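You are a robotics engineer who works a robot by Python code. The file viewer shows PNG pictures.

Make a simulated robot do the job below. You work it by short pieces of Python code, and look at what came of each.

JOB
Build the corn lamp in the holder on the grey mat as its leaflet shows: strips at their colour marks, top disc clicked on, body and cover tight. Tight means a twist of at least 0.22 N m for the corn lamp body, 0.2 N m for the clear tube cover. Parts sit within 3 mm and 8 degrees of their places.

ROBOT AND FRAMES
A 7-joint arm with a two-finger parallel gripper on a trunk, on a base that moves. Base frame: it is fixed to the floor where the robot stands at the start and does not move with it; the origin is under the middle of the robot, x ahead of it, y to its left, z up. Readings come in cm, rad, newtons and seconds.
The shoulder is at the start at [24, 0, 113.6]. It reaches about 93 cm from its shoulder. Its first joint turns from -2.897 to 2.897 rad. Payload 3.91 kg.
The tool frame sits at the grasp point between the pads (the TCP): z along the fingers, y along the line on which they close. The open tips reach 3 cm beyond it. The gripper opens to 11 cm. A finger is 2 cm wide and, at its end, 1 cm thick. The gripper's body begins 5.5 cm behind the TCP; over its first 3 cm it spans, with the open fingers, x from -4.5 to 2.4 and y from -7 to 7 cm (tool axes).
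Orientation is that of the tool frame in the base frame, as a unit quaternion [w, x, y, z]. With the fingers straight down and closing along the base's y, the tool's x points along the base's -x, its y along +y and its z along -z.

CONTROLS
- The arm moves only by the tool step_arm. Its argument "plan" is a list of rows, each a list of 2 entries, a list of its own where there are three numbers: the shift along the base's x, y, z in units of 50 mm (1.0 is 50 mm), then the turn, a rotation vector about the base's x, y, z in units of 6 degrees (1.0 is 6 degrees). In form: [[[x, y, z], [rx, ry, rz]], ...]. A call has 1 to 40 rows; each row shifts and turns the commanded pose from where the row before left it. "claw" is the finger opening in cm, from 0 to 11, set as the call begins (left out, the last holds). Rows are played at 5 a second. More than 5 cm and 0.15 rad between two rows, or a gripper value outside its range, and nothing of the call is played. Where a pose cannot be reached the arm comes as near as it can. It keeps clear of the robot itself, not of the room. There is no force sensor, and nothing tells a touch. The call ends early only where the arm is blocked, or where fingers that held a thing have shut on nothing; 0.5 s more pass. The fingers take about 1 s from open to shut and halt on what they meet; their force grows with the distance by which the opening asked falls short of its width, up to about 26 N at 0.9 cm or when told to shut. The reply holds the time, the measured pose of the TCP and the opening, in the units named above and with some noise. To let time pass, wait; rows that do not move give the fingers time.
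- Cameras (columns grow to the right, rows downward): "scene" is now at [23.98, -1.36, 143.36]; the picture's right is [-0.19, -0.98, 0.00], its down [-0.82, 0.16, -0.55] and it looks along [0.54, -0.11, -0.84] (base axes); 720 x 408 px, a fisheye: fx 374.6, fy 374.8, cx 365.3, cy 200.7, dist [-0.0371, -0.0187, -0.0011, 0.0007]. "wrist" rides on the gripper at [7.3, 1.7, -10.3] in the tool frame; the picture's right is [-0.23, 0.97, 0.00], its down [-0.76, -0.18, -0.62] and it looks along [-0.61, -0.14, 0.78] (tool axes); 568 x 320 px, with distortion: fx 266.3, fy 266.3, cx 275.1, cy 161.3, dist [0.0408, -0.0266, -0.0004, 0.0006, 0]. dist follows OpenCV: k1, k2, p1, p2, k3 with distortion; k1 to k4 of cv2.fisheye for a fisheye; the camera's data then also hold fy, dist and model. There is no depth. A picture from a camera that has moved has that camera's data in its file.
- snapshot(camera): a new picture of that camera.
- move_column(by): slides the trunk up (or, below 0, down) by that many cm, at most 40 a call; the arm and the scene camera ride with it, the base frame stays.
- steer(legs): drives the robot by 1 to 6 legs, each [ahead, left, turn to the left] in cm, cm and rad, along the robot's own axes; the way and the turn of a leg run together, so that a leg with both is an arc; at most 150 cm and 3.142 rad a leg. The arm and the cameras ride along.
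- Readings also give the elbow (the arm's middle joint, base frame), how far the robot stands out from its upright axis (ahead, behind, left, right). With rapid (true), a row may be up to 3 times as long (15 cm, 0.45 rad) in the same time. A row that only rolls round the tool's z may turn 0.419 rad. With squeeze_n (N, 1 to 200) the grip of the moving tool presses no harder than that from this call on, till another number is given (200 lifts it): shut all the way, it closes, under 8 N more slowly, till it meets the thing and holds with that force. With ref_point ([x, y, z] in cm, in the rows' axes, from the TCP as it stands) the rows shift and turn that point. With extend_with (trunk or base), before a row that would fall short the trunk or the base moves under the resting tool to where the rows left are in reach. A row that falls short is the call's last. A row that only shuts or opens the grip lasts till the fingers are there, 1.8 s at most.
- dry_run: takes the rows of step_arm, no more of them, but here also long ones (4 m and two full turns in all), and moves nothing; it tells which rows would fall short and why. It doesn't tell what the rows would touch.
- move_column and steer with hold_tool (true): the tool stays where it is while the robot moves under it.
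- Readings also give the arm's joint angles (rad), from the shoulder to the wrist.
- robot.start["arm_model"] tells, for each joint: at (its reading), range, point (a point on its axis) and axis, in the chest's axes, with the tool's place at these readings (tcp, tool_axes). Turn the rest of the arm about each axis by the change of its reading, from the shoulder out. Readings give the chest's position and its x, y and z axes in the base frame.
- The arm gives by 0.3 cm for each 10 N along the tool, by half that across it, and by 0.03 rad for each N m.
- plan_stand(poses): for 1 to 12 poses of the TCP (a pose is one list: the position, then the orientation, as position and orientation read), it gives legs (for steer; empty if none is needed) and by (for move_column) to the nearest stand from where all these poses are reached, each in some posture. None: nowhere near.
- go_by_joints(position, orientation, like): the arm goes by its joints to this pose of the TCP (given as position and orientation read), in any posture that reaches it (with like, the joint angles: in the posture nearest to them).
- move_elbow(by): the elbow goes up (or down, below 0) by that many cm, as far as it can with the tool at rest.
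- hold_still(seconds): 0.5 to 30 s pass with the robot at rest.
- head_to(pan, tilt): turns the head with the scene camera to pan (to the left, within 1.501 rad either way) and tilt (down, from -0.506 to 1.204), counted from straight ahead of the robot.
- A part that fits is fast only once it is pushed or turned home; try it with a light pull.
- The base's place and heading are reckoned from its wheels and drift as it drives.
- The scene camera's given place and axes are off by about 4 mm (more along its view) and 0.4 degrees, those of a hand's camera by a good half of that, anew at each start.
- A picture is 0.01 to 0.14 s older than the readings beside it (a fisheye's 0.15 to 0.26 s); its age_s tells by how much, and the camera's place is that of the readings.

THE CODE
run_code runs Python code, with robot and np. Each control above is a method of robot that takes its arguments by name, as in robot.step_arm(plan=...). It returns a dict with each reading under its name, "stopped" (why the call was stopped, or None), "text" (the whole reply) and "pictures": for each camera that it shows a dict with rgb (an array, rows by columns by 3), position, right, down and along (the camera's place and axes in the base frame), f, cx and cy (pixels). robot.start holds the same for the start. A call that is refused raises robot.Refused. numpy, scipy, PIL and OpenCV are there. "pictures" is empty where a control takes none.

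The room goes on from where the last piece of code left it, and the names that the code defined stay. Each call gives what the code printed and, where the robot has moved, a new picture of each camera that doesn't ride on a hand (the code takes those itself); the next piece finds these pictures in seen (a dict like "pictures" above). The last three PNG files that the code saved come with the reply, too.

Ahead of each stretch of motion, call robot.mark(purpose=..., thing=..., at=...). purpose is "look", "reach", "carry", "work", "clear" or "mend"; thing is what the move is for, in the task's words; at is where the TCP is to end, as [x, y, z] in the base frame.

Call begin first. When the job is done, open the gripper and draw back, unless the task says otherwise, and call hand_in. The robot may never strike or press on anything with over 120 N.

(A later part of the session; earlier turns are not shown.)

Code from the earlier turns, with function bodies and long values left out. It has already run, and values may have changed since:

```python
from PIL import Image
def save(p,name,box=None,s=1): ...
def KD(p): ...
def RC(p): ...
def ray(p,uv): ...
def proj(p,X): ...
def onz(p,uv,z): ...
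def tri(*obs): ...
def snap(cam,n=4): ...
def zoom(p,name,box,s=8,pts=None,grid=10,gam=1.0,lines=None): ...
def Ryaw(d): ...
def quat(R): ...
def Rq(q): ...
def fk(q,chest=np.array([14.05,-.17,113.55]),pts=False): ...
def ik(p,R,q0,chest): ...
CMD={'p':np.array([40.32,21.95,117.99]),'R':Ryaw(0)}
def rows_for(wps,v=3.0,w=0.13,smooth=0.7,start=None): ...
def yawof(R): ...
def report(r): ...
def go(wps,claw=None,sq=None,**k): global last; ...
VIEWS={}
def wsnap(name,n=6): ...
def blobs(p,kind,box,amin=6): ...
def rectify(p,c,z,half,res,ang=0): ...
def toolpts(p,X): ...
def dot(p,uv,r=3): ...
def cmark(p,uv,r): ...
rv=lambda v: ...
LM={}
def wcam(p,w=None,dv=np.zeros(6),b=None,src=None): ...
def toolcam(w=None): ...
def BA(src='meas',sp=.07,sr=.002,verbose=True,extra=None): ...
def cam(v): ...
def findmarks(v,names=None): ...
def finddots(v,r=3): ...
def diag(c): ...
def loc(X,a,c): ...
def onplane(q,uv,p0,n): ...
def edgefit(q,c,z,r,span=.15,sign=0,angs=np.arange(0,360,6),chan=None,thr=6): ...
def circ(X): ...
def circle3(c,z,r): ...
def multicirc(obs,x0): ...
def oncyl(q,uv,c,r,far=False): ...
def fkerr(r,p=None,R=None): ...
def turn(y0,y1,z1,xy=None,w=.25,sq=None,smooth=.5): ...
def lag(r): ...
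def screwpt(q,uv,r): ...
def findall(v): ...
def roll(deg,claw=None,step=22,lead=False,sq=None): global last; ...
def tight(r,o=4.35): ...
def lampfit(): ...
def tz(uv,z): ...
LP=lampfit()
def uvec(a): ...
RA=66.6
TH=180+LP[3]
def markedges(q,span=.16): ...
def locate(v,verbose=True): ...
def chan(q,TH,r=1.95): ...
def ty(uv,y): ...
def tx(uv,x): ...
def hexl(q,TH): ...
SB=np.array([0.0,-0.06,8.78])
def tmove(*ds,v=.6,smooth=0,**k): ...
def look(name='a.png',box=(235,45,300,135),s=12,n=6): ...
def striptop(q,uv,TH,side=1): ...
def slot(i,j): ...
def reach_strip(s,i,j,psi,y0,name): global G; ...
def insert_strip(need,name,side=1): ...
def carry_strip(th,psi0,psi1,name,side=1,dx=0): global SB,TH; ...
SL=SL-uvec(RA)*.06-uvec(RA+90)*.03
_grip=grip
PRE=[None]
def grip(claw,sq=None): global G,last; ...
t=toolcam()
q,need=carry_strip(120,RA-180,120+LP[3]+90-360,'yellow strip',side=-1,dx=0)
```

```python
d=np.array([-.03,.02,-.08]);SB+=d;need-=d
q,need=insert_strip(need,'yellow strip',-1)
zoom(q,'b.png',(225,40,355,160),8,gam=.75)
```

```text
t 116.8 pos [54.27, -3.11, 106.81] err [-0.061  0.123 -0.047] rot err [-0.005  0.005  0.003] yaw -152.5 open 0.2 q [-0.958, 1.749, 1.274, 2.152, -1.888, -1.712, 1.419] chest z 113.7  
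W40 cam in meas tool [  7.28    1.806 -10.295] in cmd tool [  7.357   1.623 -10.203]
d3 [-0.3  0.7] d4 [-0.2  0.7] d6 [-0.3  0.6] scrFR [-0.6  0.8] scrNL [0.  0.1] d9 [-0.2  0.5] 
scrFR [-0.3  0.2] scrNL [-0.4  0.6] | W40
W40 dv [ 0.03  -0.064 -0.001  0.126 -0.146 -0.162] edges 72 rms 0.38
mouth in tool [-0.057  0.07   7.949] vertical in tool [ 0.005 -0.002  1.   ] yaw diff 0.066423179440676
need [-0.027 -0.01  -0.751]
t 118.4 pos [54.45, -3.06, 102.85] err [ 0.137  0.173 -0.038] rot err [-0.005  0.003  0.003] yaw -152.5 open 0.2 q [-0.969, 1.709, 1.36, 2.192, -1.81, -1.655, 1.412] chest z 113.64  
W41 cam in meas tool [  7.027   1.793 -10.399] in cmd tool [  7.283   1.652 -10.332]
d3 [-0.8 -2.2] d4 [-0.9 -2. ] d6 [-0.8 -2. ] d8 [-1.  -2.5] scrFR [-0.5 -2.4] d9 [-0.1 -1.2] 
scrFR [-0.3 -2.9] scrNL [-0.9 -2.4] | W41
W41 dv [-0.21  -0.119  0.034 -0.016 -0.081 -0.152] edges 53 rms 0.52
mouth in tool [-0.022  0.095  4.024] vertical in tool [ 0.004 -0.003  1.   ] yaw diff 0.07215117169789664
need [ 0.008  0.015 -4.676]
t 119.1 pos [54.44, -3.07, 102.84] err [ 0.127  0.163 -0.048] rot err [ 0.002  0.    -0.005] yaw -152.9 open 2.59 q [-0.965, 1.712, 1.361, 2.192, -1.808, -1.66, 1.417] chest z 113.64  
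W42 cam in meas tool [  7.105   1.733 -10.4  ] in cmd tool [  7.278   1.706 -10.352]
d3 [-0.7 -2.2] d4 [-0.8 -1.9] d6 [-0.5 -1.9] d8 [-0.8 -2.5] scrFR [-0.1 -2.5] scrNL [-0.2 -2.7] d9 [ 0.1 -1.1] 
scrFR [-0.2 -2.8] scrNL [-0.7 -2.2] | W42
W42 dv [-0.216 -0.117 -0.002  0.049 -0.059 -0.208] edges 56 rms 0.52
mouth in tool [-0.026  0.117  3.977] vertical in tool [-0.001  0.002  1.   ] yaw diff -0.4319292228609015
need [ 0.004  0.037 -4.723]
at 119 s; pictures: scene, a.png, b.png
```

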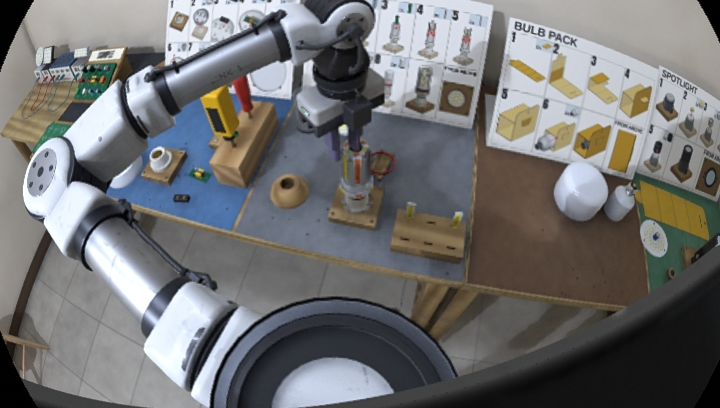

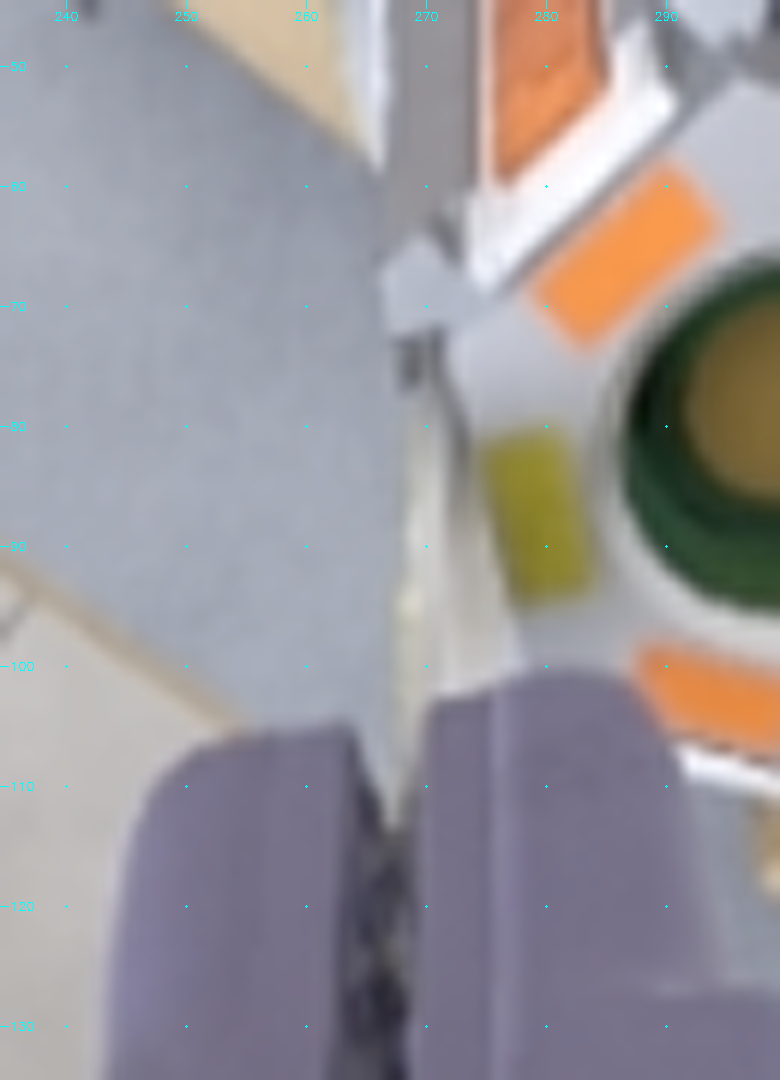

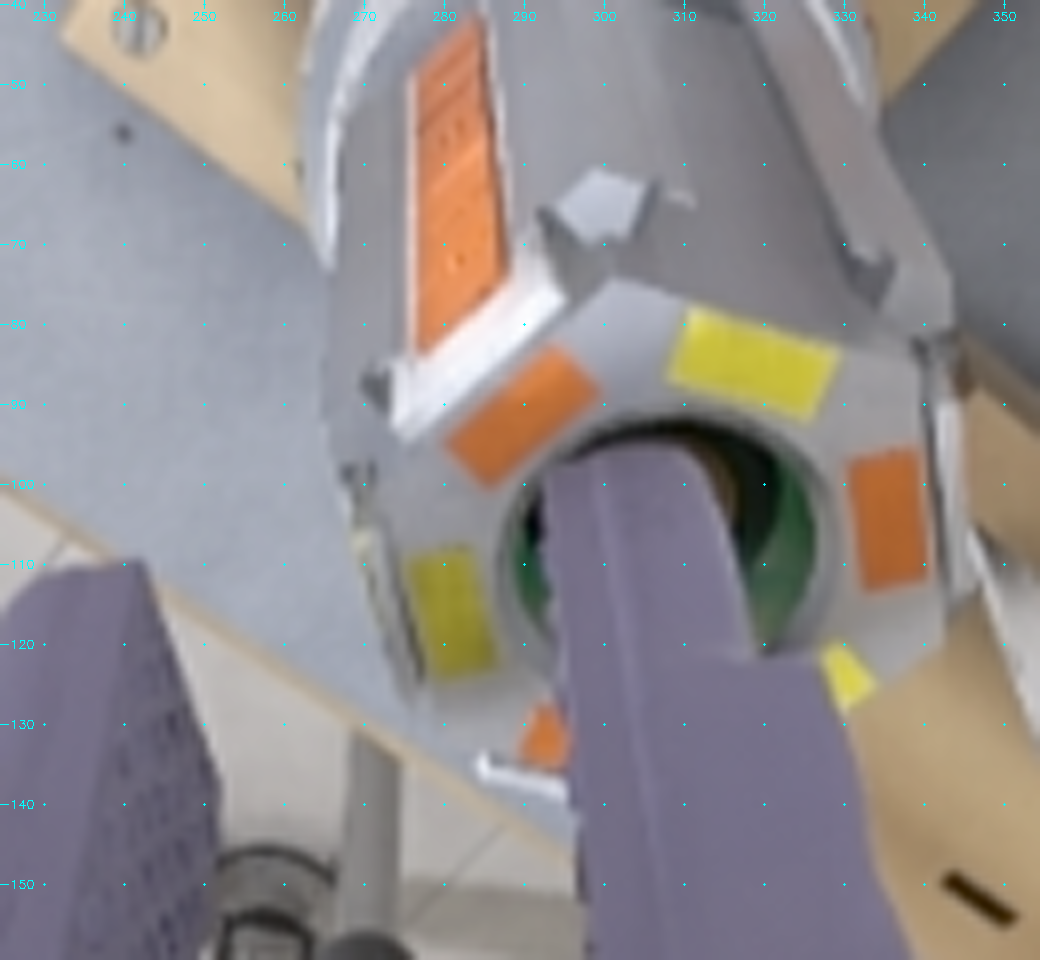

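```python
SL=SL+uvec(RA+90)*.06
reach_strip('y3',2,1,RA-180,-152.6,'yellow strip')
```

```text
every row is in reach
t 122.3 pos [45.65, -21.26, 91.57] err [-0.202 -0.079  0.02 ] rot err [-0.006  0.001 -0.007] yaw -113.8 open 2.59 q [-0.421, 1.775, 1.716, 2.248, -1.644, -1.328, 0.182] chest z 113.61  
W43 cam in meas tool [  7.285   1.809 -10.308] in cmd tool [  7.176   1.698 -10.29 ]
at 122 s; pictures: scene, a.png
```

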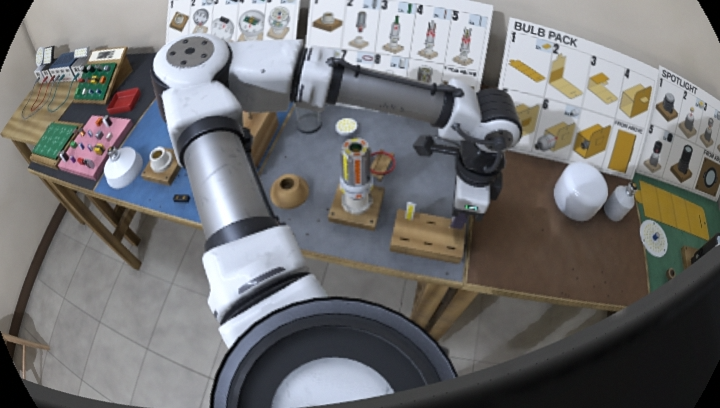

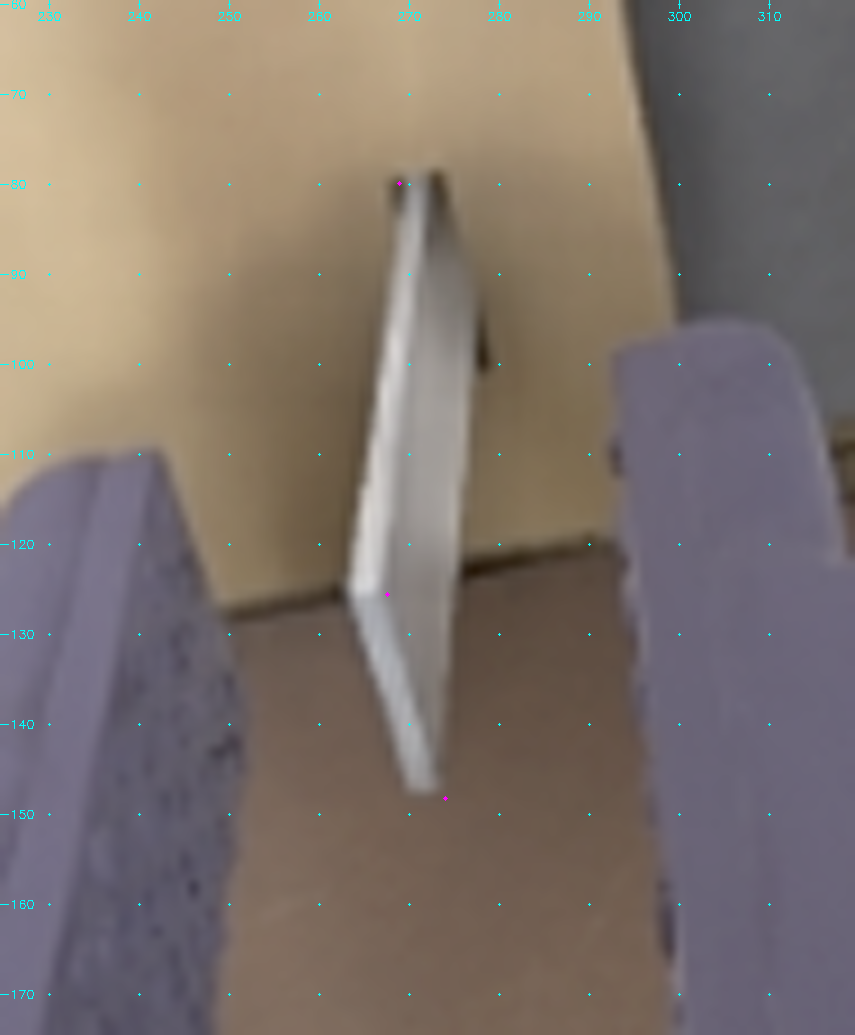

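```python
q,need=carry_strip(240,RA-180,240+LP[3]+90-360,'yellow strip',side=-1,dx=0.03)
```

```text
t 123.1 pos [45.67, -21.26, 91.58] err [-0.182 -0.079  0.03 ] rot err [-0.006  0.001 -0.007] yaw -113.8 open 0.19 q [-0.421, 1.775, 1.716, 2.246, -1.644, -1.328, 0.182] chest z 113.62  
every row is in reach
t 127.1 pos [53.94, -6.87, 108.17] err [-0.04   0.041  0.12 ] rot err [ 0.001  0.002 -0.007] yaw -33.0 open 0.15 q [-0.894, 1.906, 1.325, 2.126, -1.986, -1.592, -0.703] chest z 113.74  
W44 cam in meas tool [  7.248   1.597 -10.267] in cmd tool [  7.274   1.663 -10.4  ]
d5 [ 0.6 -0.4] d7 [ 1.4 -0.7] scrFL [ 0.9 -0.7] 
| W44
W44 dv [ 0.028 -0.092 -0.119 -0.066 -0.024 -0.042] edges 72 rms 0.29
mouth in tool [0.037 0.328 9.19 ] vertical in tool [-0.001  0.001  1.   ] yaw diff -0.40091528462482984
need [0.007 0.268 0.41 ]
at 127 s; pictures: scene, a.png, b.png
```

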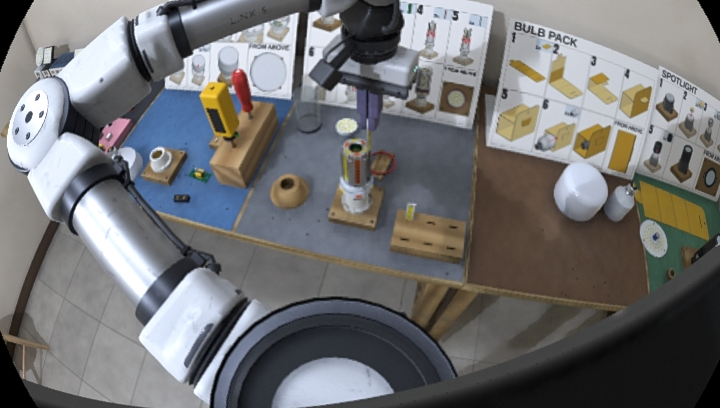

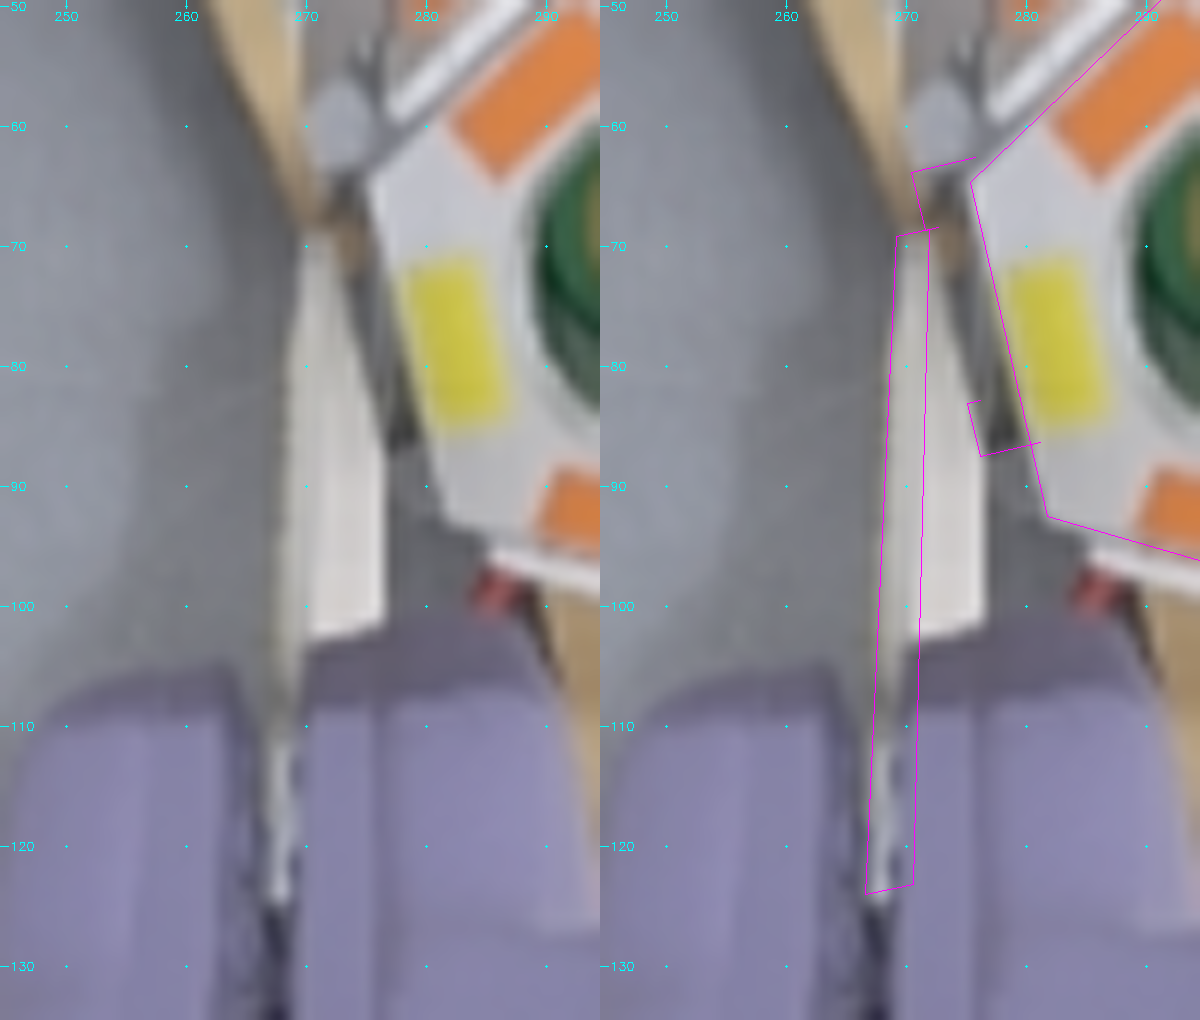

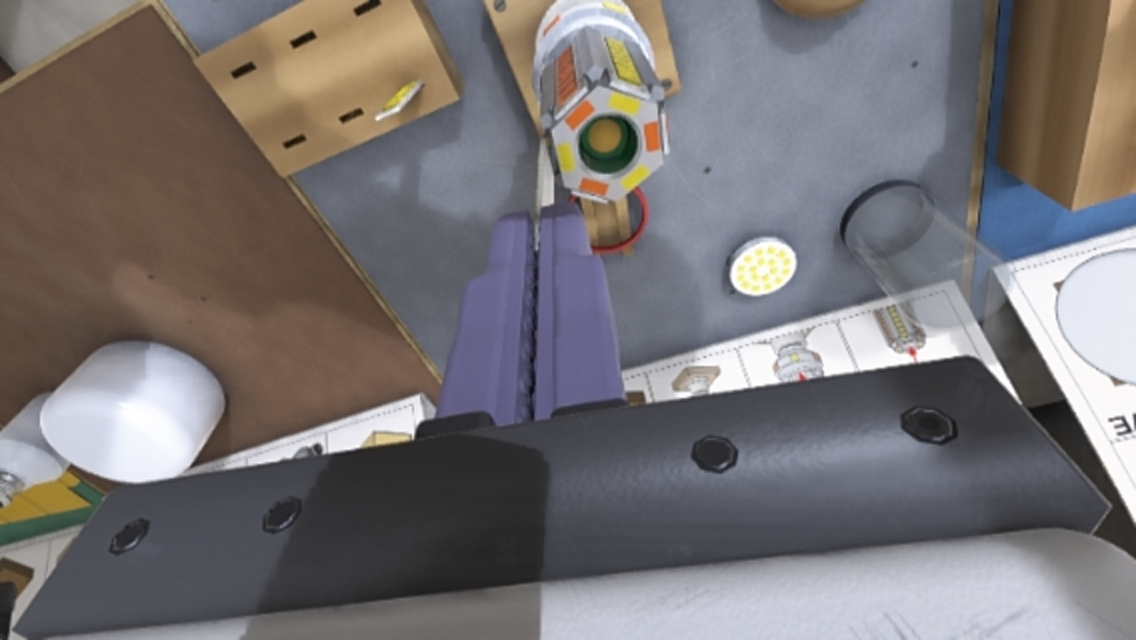

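```python
d=np.array([0,.02,-.03]);SB+=d;need-=d
q,need=insert_strip(need,'yellow strip',-1)
zoom(q,'b.png',(225,30,355,160),8,gam=.75)
```

```text
t 128.8 pos [54.17, -6.7, 106.73] err [ 0.043 -0.031 -0.08 ] rot err [ 0.     0.    -0.007] yaw -33.0 open 0.15 q [-0.899, 1.902, 1.354, 2.136, -1.967, -1.567, -0.698] chest z 113.64  
W45 cam in meas tool [  7.319   1.687 -10.42 ] in cmd tool [  7.254   1.731 -10.34 ]
d5 [ 0.1 -0.2] d7 [-0.  -0.1] scrFL [-0.  -0.1] 
| W45
W45 dv [-0.005 -0.02   0.072 -0.004  0.058  0.009] edges 72 rms 0.34
mouth in tool [0.079 0.012 7.942] vertical in tool [-0.  0.  1.] yaw diff -0.3716256659440944
need [ 0.049 -0.068 -0.808]
t 130.5 pos [54.14, -6.73, 102.86] err [ 0.067 -0.031 -0.038] rot err [ 0.     0.    -0.007] yaw -33.0 open 0.15 q [-0.892, 1.864, 1.44, 2.176, -1.887, -1.51, -0.717] chest z 113.62  
W46 cam in meas tool [  7.282   1.722 -10.26 ] in cmd tool [  7.197   1.78  -10.222]
d5 [0.1 0.2] d7 [0.3 0.3] scrNR [0.2 0.7] 
scrNR [0.2 0.3] | W46
W46 dv [-0.016 -0.005 -0.02   0.033  0.062 -0.033] edges 51 rms 0.38
mouth in tool [0.053 0.044 3.979] vertical in tool [-0.001  0.     1.   ] yaw diff -0.3960386130826805
need [ 0.023 -0.036 -4.771]
t 131.2 pos [54.14, -6.73, 102.86] err [ 0.067 -0.031 -0.038] rot err [ 0.     0.    -0.007] yaw -33.0 open 2.61 q [-0.892, 1.864, 1.44, 2.176, -1.887, -1.51, -0.717] chest z 113.62  
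W47 cam in meas tool [  7.288   1.731 -10.26 ] in cmd tool [  7.203   1.788 -10.222]
d5 [0.2 0.2] d7 [0.4 0.3] scrNR [0.2 0.8] 
scrNR [0.2 0.3] | W47
W47 dv [-0.014 -0.002 -0.037  0.023  0.064 -0.039] edges 57 rms 0.47
mouth in tool [0.053 0.041 3.963] vertical in tool [-0.001  0.     1.   ] yaw diff -0.3994405125460503
need [ 0.023 -0.039 -4.787]
at 131 s; pictures: scene, a.png, b.png
```

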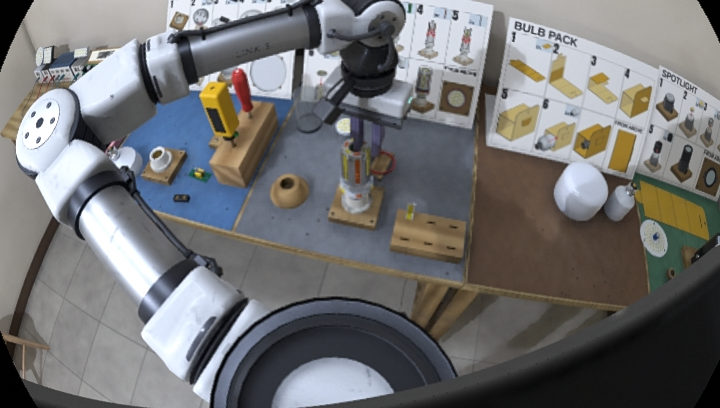

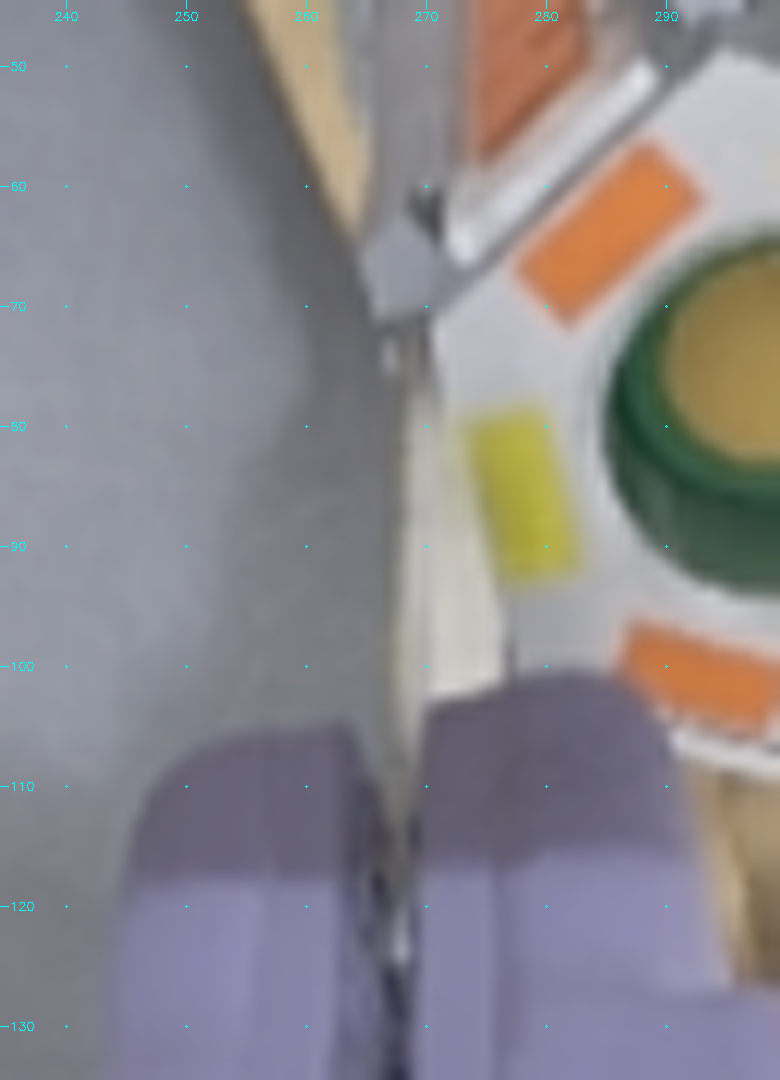

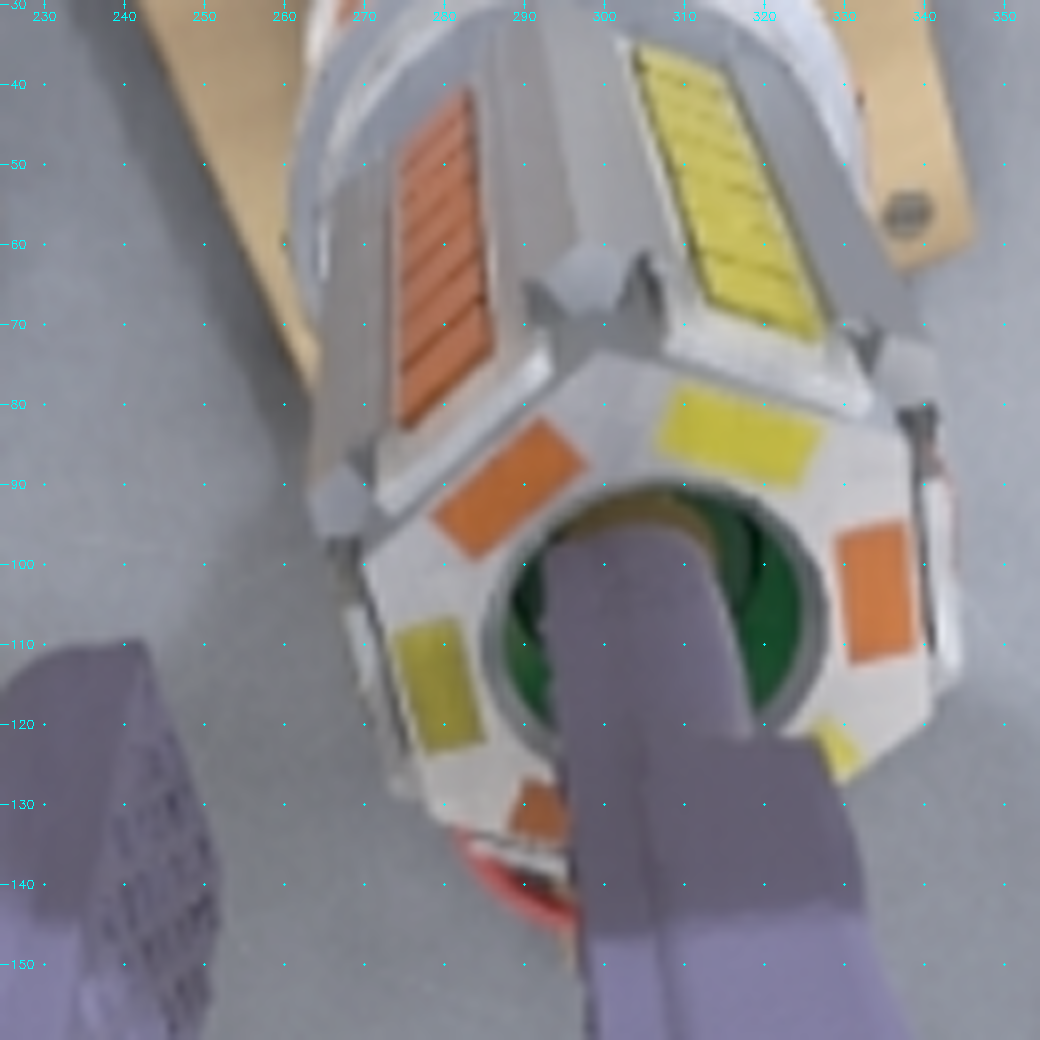

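```python
SL=SL-uvec(RA+90)*.09
reach_strip('y1',0,1,RA,-32.6,'yellow strip')
```

```text
every row is in reach
t 135.3 pos [49.13, -13.39, 91.59] err [-0.141  0.118  0.04 ] rot err [ 0.001  0.003 -0.007] yaw 66.2 open 2.61 q [-0.656, 1.827, 1.744, 2.288, -1.658, -1.276, -2.754] chest z 113.74  
W48 cam in meas tool [  7.465   1.621 -10.351] in cmd tool [  7.395   1.824 -10.4  ]
at 135 s; pictures: scene, a.png
```

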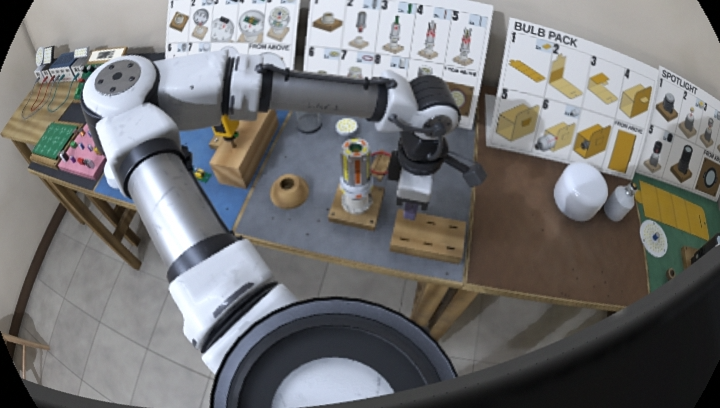

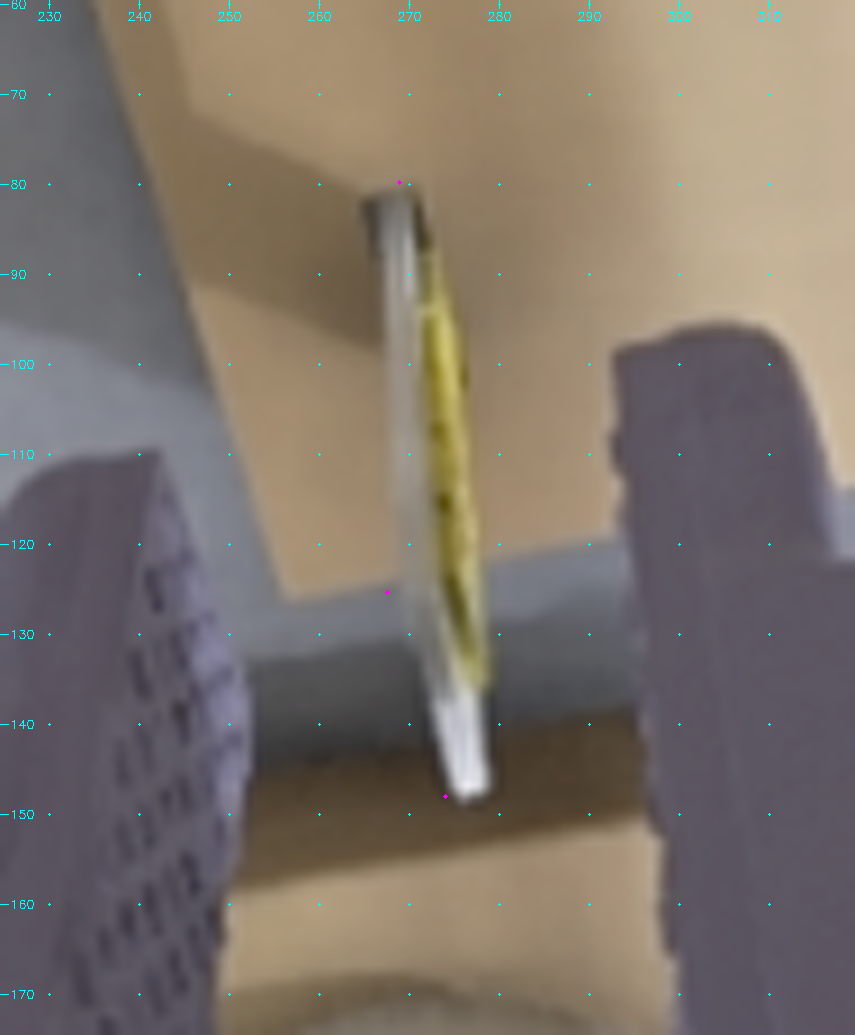

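```python
q,need=carry_strip(0,RA,LP[3]-90,'yellow strip',side=1,dx=-0.07)
```

```text
t 136.1 pos [49.12, -13.39, 91.6] err [-0.151  0.118  0.05 ] rot err [ 0.     0.    -0.007] yaw 66.2 open 0.19 q [-0.656, 1.827, 1.742, 2.29, -1.658, -1.276, -2.754] chest z 113.74  
every row is in reach
t 142.0 pos [57.36, -5.05, 107.94] err [-0.013  0.006 -0.11 ] rot err [-0.001  0.004 -0.002] yaw -92.8 open 0.16 q [-0.871, 1.785, 1.299, 2.033, -1.89, -1.712, 0.405] chest z 113.77  
W49 cam in meas tool [  7.185   1.672 -10.418] in cmd tool [  7.202   1.72  -10.29 ]
scrFR [-0.4 -0.4] d9 [-0.3 -0.1] 
| W49
W49 dv [-0.013 -0.027  0.069  0.007 -0.193 -0.045] edges 72 rms 0.57
mouth in tool [-0.036 -0.224  9.149] vertical in tool [0.001 0.002 1.   ] yaw diff -0.16539025563986343
need [ 0.034 -0.164  0.369]
at 142 s; pictures: scene, a.png, b.png
```

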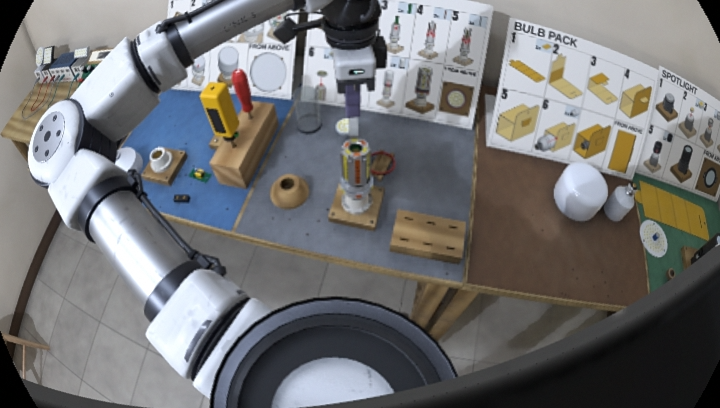

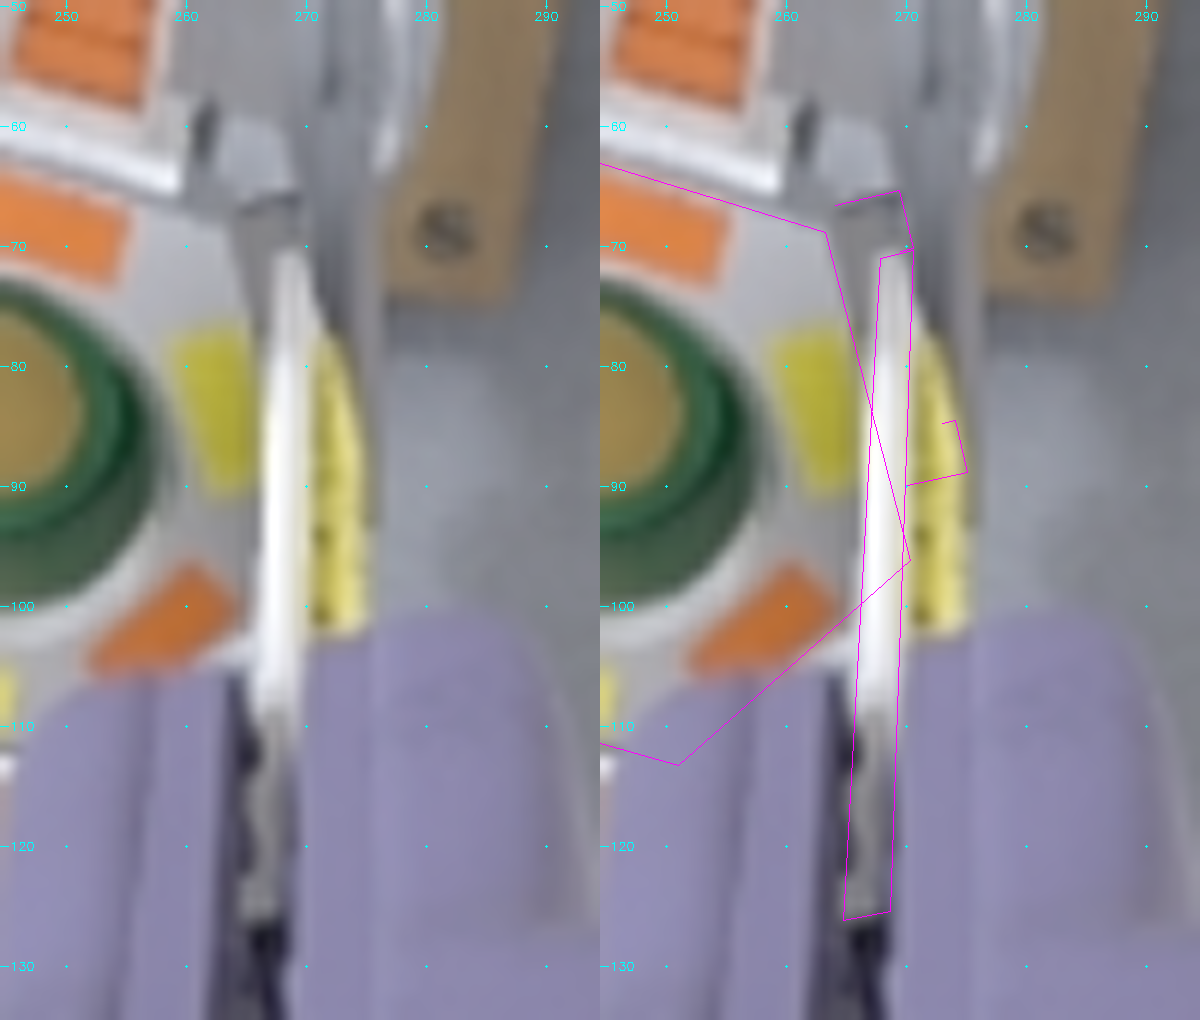

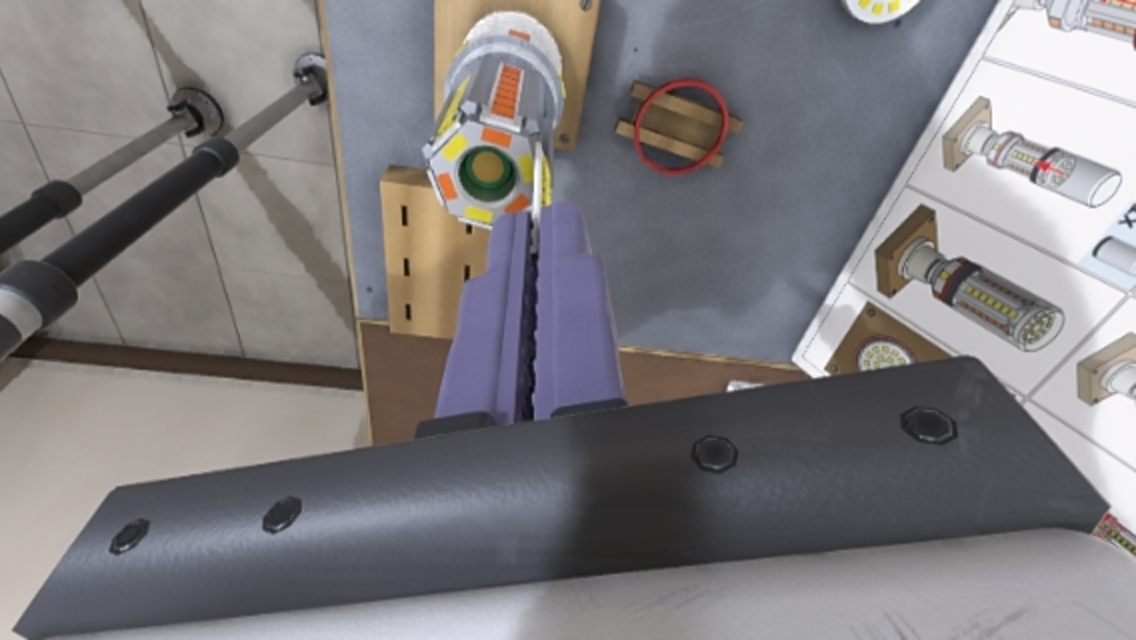

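```python
d=np.array([0.03,-.02,-.05]);SB+=d;need-=d
q,need=insert_strip(need,'yellow strip',1)
zoom(q,'b.png',(185,30,315,160),8,gam=.75)
im=zoom(VIEWS['W49'],None,(420,0,568,215),7,grid=0);Image.fromarray(np.rot90(im,1)).save('a.png')
cd=LM['disc'];print(cd)
ims=[rectify(cam(v),cd,83.55,3,.02) for v in('W5','W12','W15','W16','W44','W47')]
Image.fromarray(np.vstack([np.hstack(ims[:3]),np.hstack(ims[3:])])).save('c.png')
```

```text
t 143.6 pos [56.97, -5.12, 106.93] err [-0.224 -0.076  0.099] rot err [ 0.     0.003 -0.002] yaw -92.8 open 0.16 q [-0.874, 1.77, 1.314, 2.053, -1.871, -1.7, 0.394] chest z 113.77  
W50 cam in meas tool [  7.299   1.862 -10.246] in cmd tool [  7.209   1.689 -10.339]
scrFR [-1.9  0.2] d9 [-1.3  0.4] 
| W50
W50 dv [ 0.176 -0.012  0.008  0.006 -0.159 -0.027] edges 58 rms 0.56
mouth in tool [ 0.016 -0.037  8.077] vertical in tool [-0.     0.001  1.   ] yaw diff -0.15464496857507015
need [ 0.056  0.043 -0.653]
t 145.2 pos [57.15, -5.11, 102.66] err [-0.08  -0.097 -0.104] rot err [-0.001  0.001 -0.002] yaw -92.8 open 0.16 q [-0.88, 1.724, 1.393, 2.087, -1.796, -1.646, 0.387] chest z 113.6  
W51 cam in meas tool [  7.358   1.753 -10.433] in cmd tool [  7.268   1.71  -10.316]
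scrFL [-0.2  0.2] scrFR [-0.1 -0. ] d9 [ 0.1 -0.1] 
scrFL [-0.2 -0.1] | W51
W51 dv [ 0.024 -0.006  0.034  0.017  0.04  -0.072] edges 42 rms 0.32
mouth in tool [ 0.004 -0.067  3.833] vertical in tool [0.001 0.002 1.   ] yaw diff -0.18041069193385795
need [ 0.044  0.013 -4.897]
t 146.0 pos [57.15, -5.1, 102.66] err [-0.08  -0.087 -0.104] rot err [-0.001  0.001 -0.002] yaw -92.8 open 2.57 q [-0.88, 1.724, 1.393, 2.087, -1.796, -1.646, 0.387] chest z 113.6  
W52 cam in meas tool [  7.348   1.744 -10.433] in cmd tool [  7.268   1.7   -10.316]
scrFL [-0.2  0.1] scrFR [-0.2 -0.1] d9 [ 0.  -0.2] 
scrFL [-0.2 -0.2] | W52
W52 dv [ 0.015 -0.016  0.031  0.004  0.009 -0.081] edges 58 rms 0.34
mouth in tool [ 0.004 -0.06   3.831] vertical in tool [0.001 0.001 1.   ] yaw diff -0.1858283858818197
need [ 0.044  0.02  -4.899]
[76.041 -6.297 83.599]
at 146 s; pictures: scene, b.png, a.png, c.png
```

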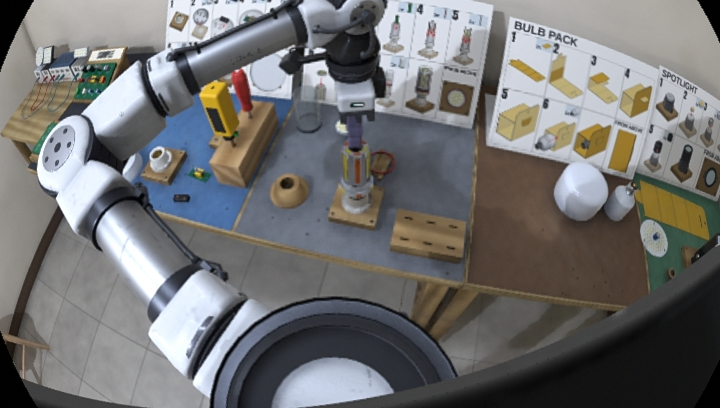

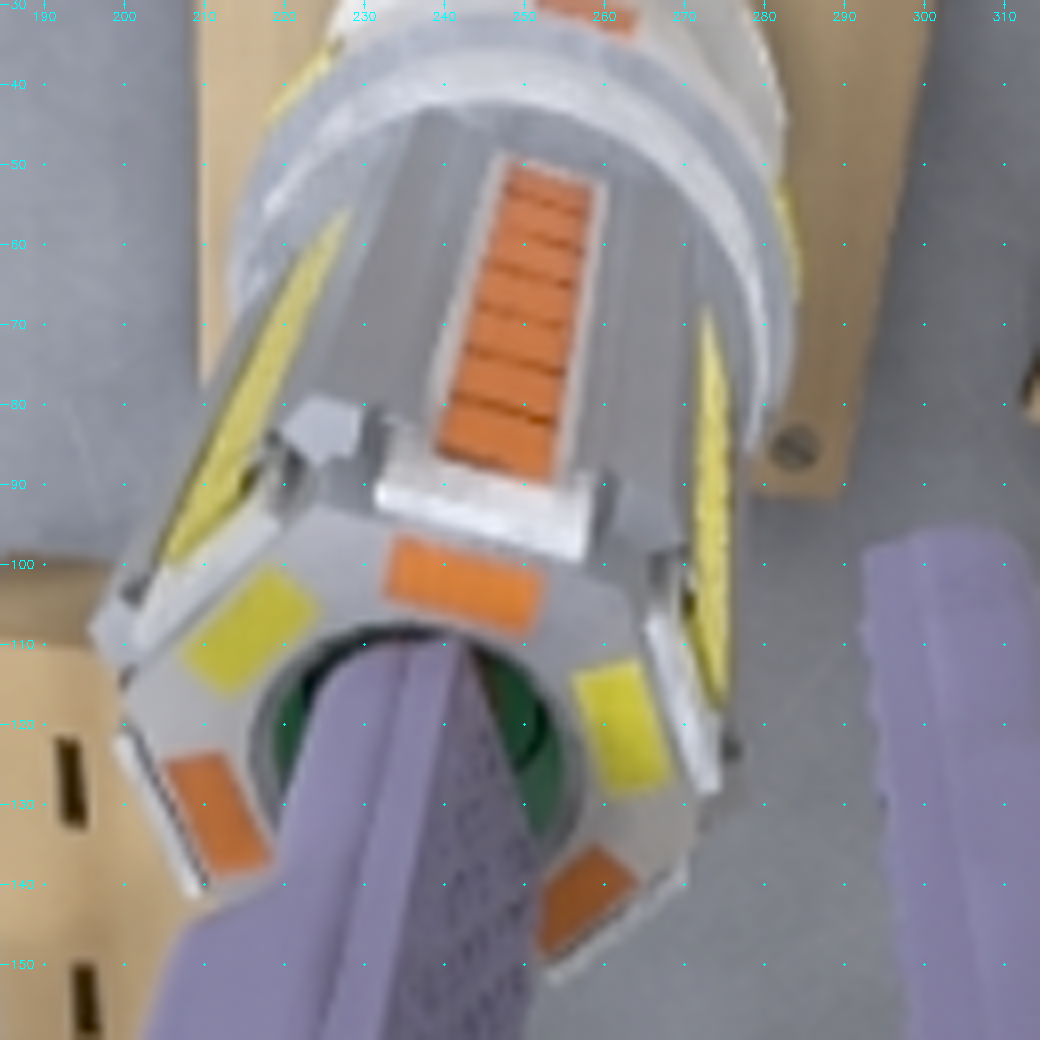

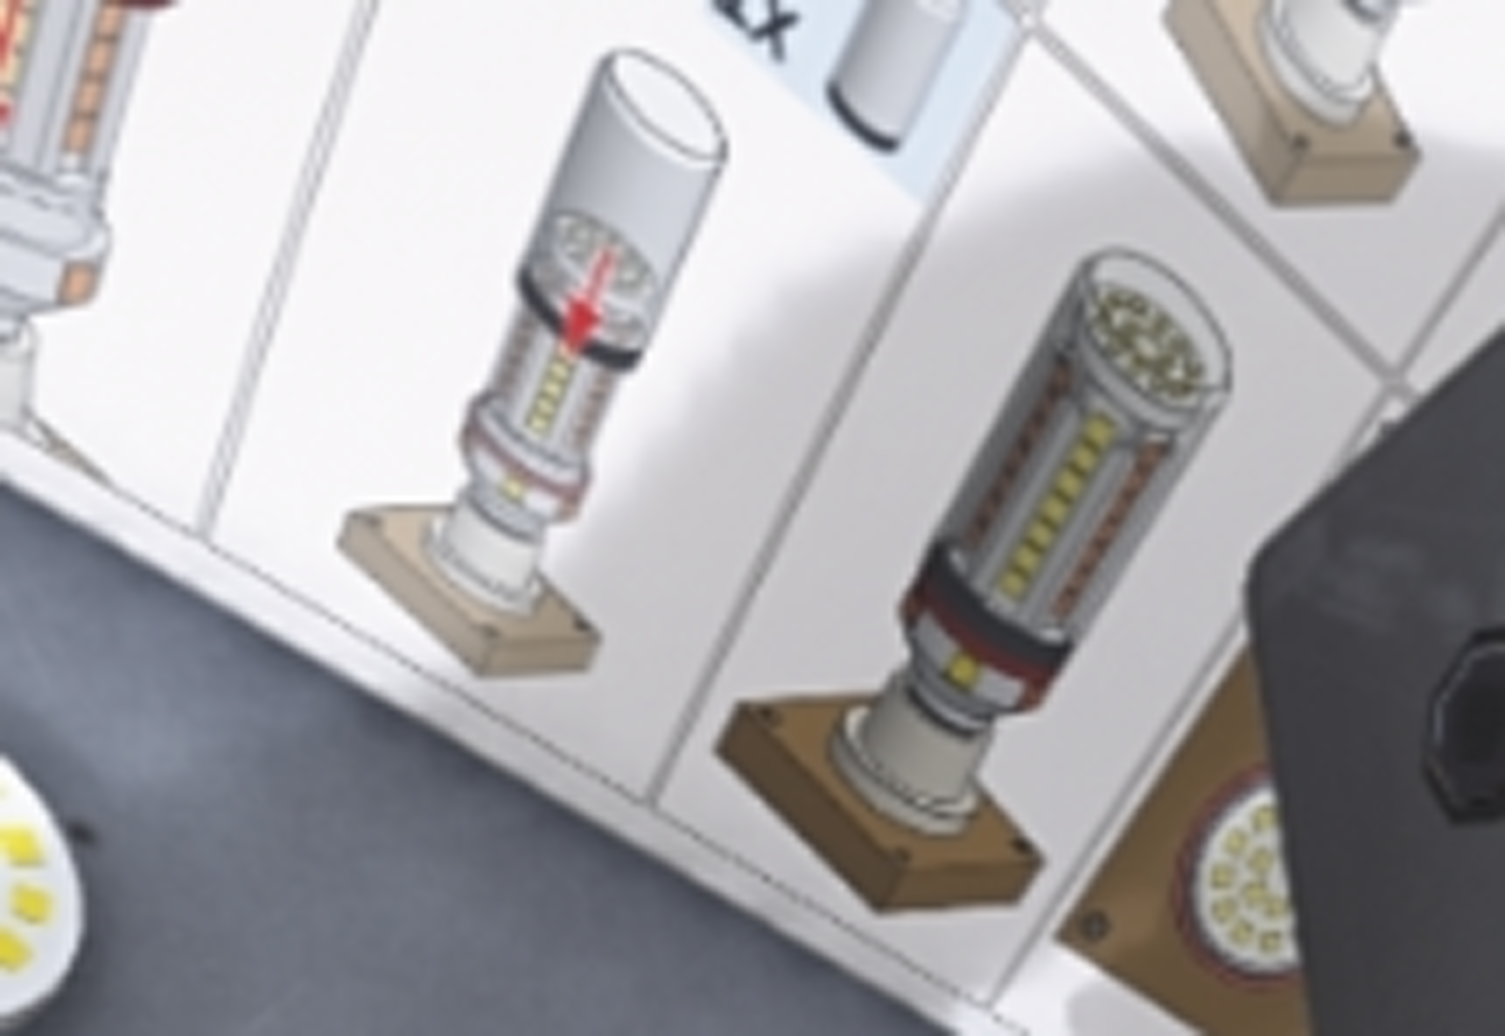

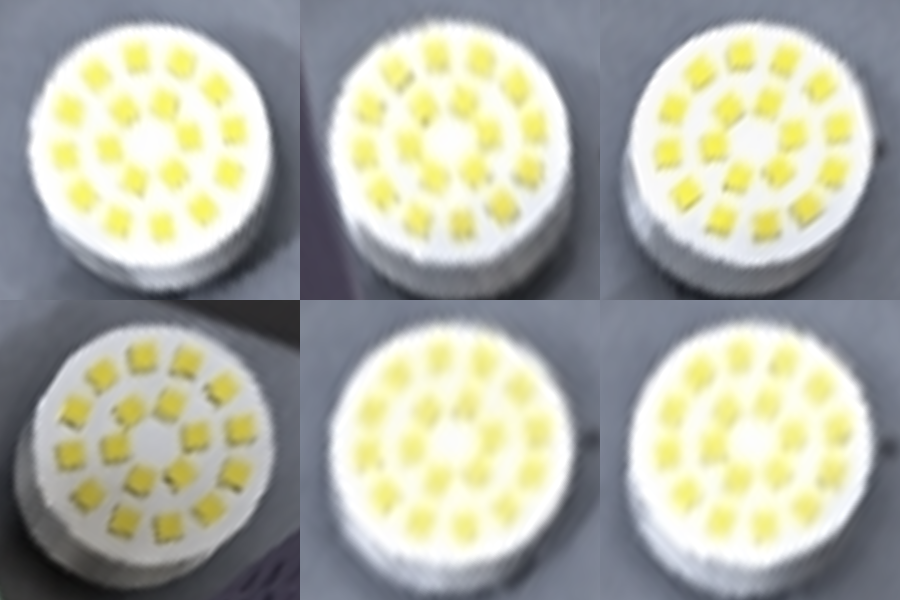

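```python
for uv,th in(((245,95.5),60),):print('strip top',loc(onplane(q,uv,LP[:3]+uvec(th+LP[3])*1.96,uvec(th+LP[3])),th+LP[3],LP[:3]))
print(striptop(q,(273.2,128.3),TH,-1),striptop(q,(201,110),120+LP[3],1),striptop(q,(209,141.5),180+LP[3],1))
obs=[]
for v in('W3','W5','W12','W15','W16','W44'):
    qq=cam(v);a0=np.degrees(np.arctan2(*(cd-qq['position'])[1::-1]));e=edgefit(qq,[76.12,-6.3],83.55,2.4,.3,-1,a0+np.arange(-85,86,6));obs.append((qq,e))
DC=multicirc(obs,[76.1,-6.3,83.55,2.4]);print('disc',DC);DC=DC[0]
for nm,o in(('corner',(('W2',(96,131)),('W5',(71,155)))),('arrow6',(('W2',(36,116.5)),('W5',(22,141.5)),('S0',(312.7,104.5)))),('disc7',(('W12',(22,244)),('S0',(349,89))))):
    X,e=tri(*[(cam(v),uv) for v,uv in o]);print(nm,X,loc(X,RA-90,[DC[0],DC[1],82.2]),e)
X=onz(cam('S0'),(375.6,192),83.5);print('ring',X)
ims=[rectify(cam(v),X,83.5,4.5,.025,RA-90) for v in('W12','W16','W18','W21','W49','W52')]
Image.fromarray(np.vstack([np.hstack(ims[:3]),np.hstack(ims[3:])])).save('a.png')
X=onz(cam('S0'),(300.2,146.9),82.5);print('tube',X)
ims=[rectify(cam(v),X,82.2,4.5,.025,RA-90) for v in('W2','W3','W5','W7','W29','W47')]
Image.fromarray(np.vstack([np.hstack(ims[:3]),np.hstack(ims[3:])])).save('b.png')
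zoom(cam('W3'),'c.png',(0,80,140,230),8)
```

```text
strip top [ 1.96  -0.031  0.01 ]
[ 1.954 -0.7   -0.164] [ 1.988  0.7   -0.075] [ 1.985  0.7   -0.11 ]
disc (array([76.093, -6.31 , 83.622,  2.399]), np.float64(0.13098123392849537))
corner [89.078  3.594 82.148] [ 7.984 14.247 -0.052] [array([ 0., -0.]), array([-0.1,  0. ])]
arrow6 [88.342 -1.997 86.673] [9.529 8.823 4.473] [array([-0.4, -0.5]), array([ 0.1, -0.2]), array([-0.4, -0.1])]
disc7 [ 87.086 -10.38   90.835] [11.705  0.631  8.635] [array([0.6, 0. ]), array([ 0.2, -0.1])]
ring [ 64.115 -11.632  83.5  ]
tube [79.644  1.951 82.5  ]
at 146 s; pictures: a.png, b.png, c.png
```

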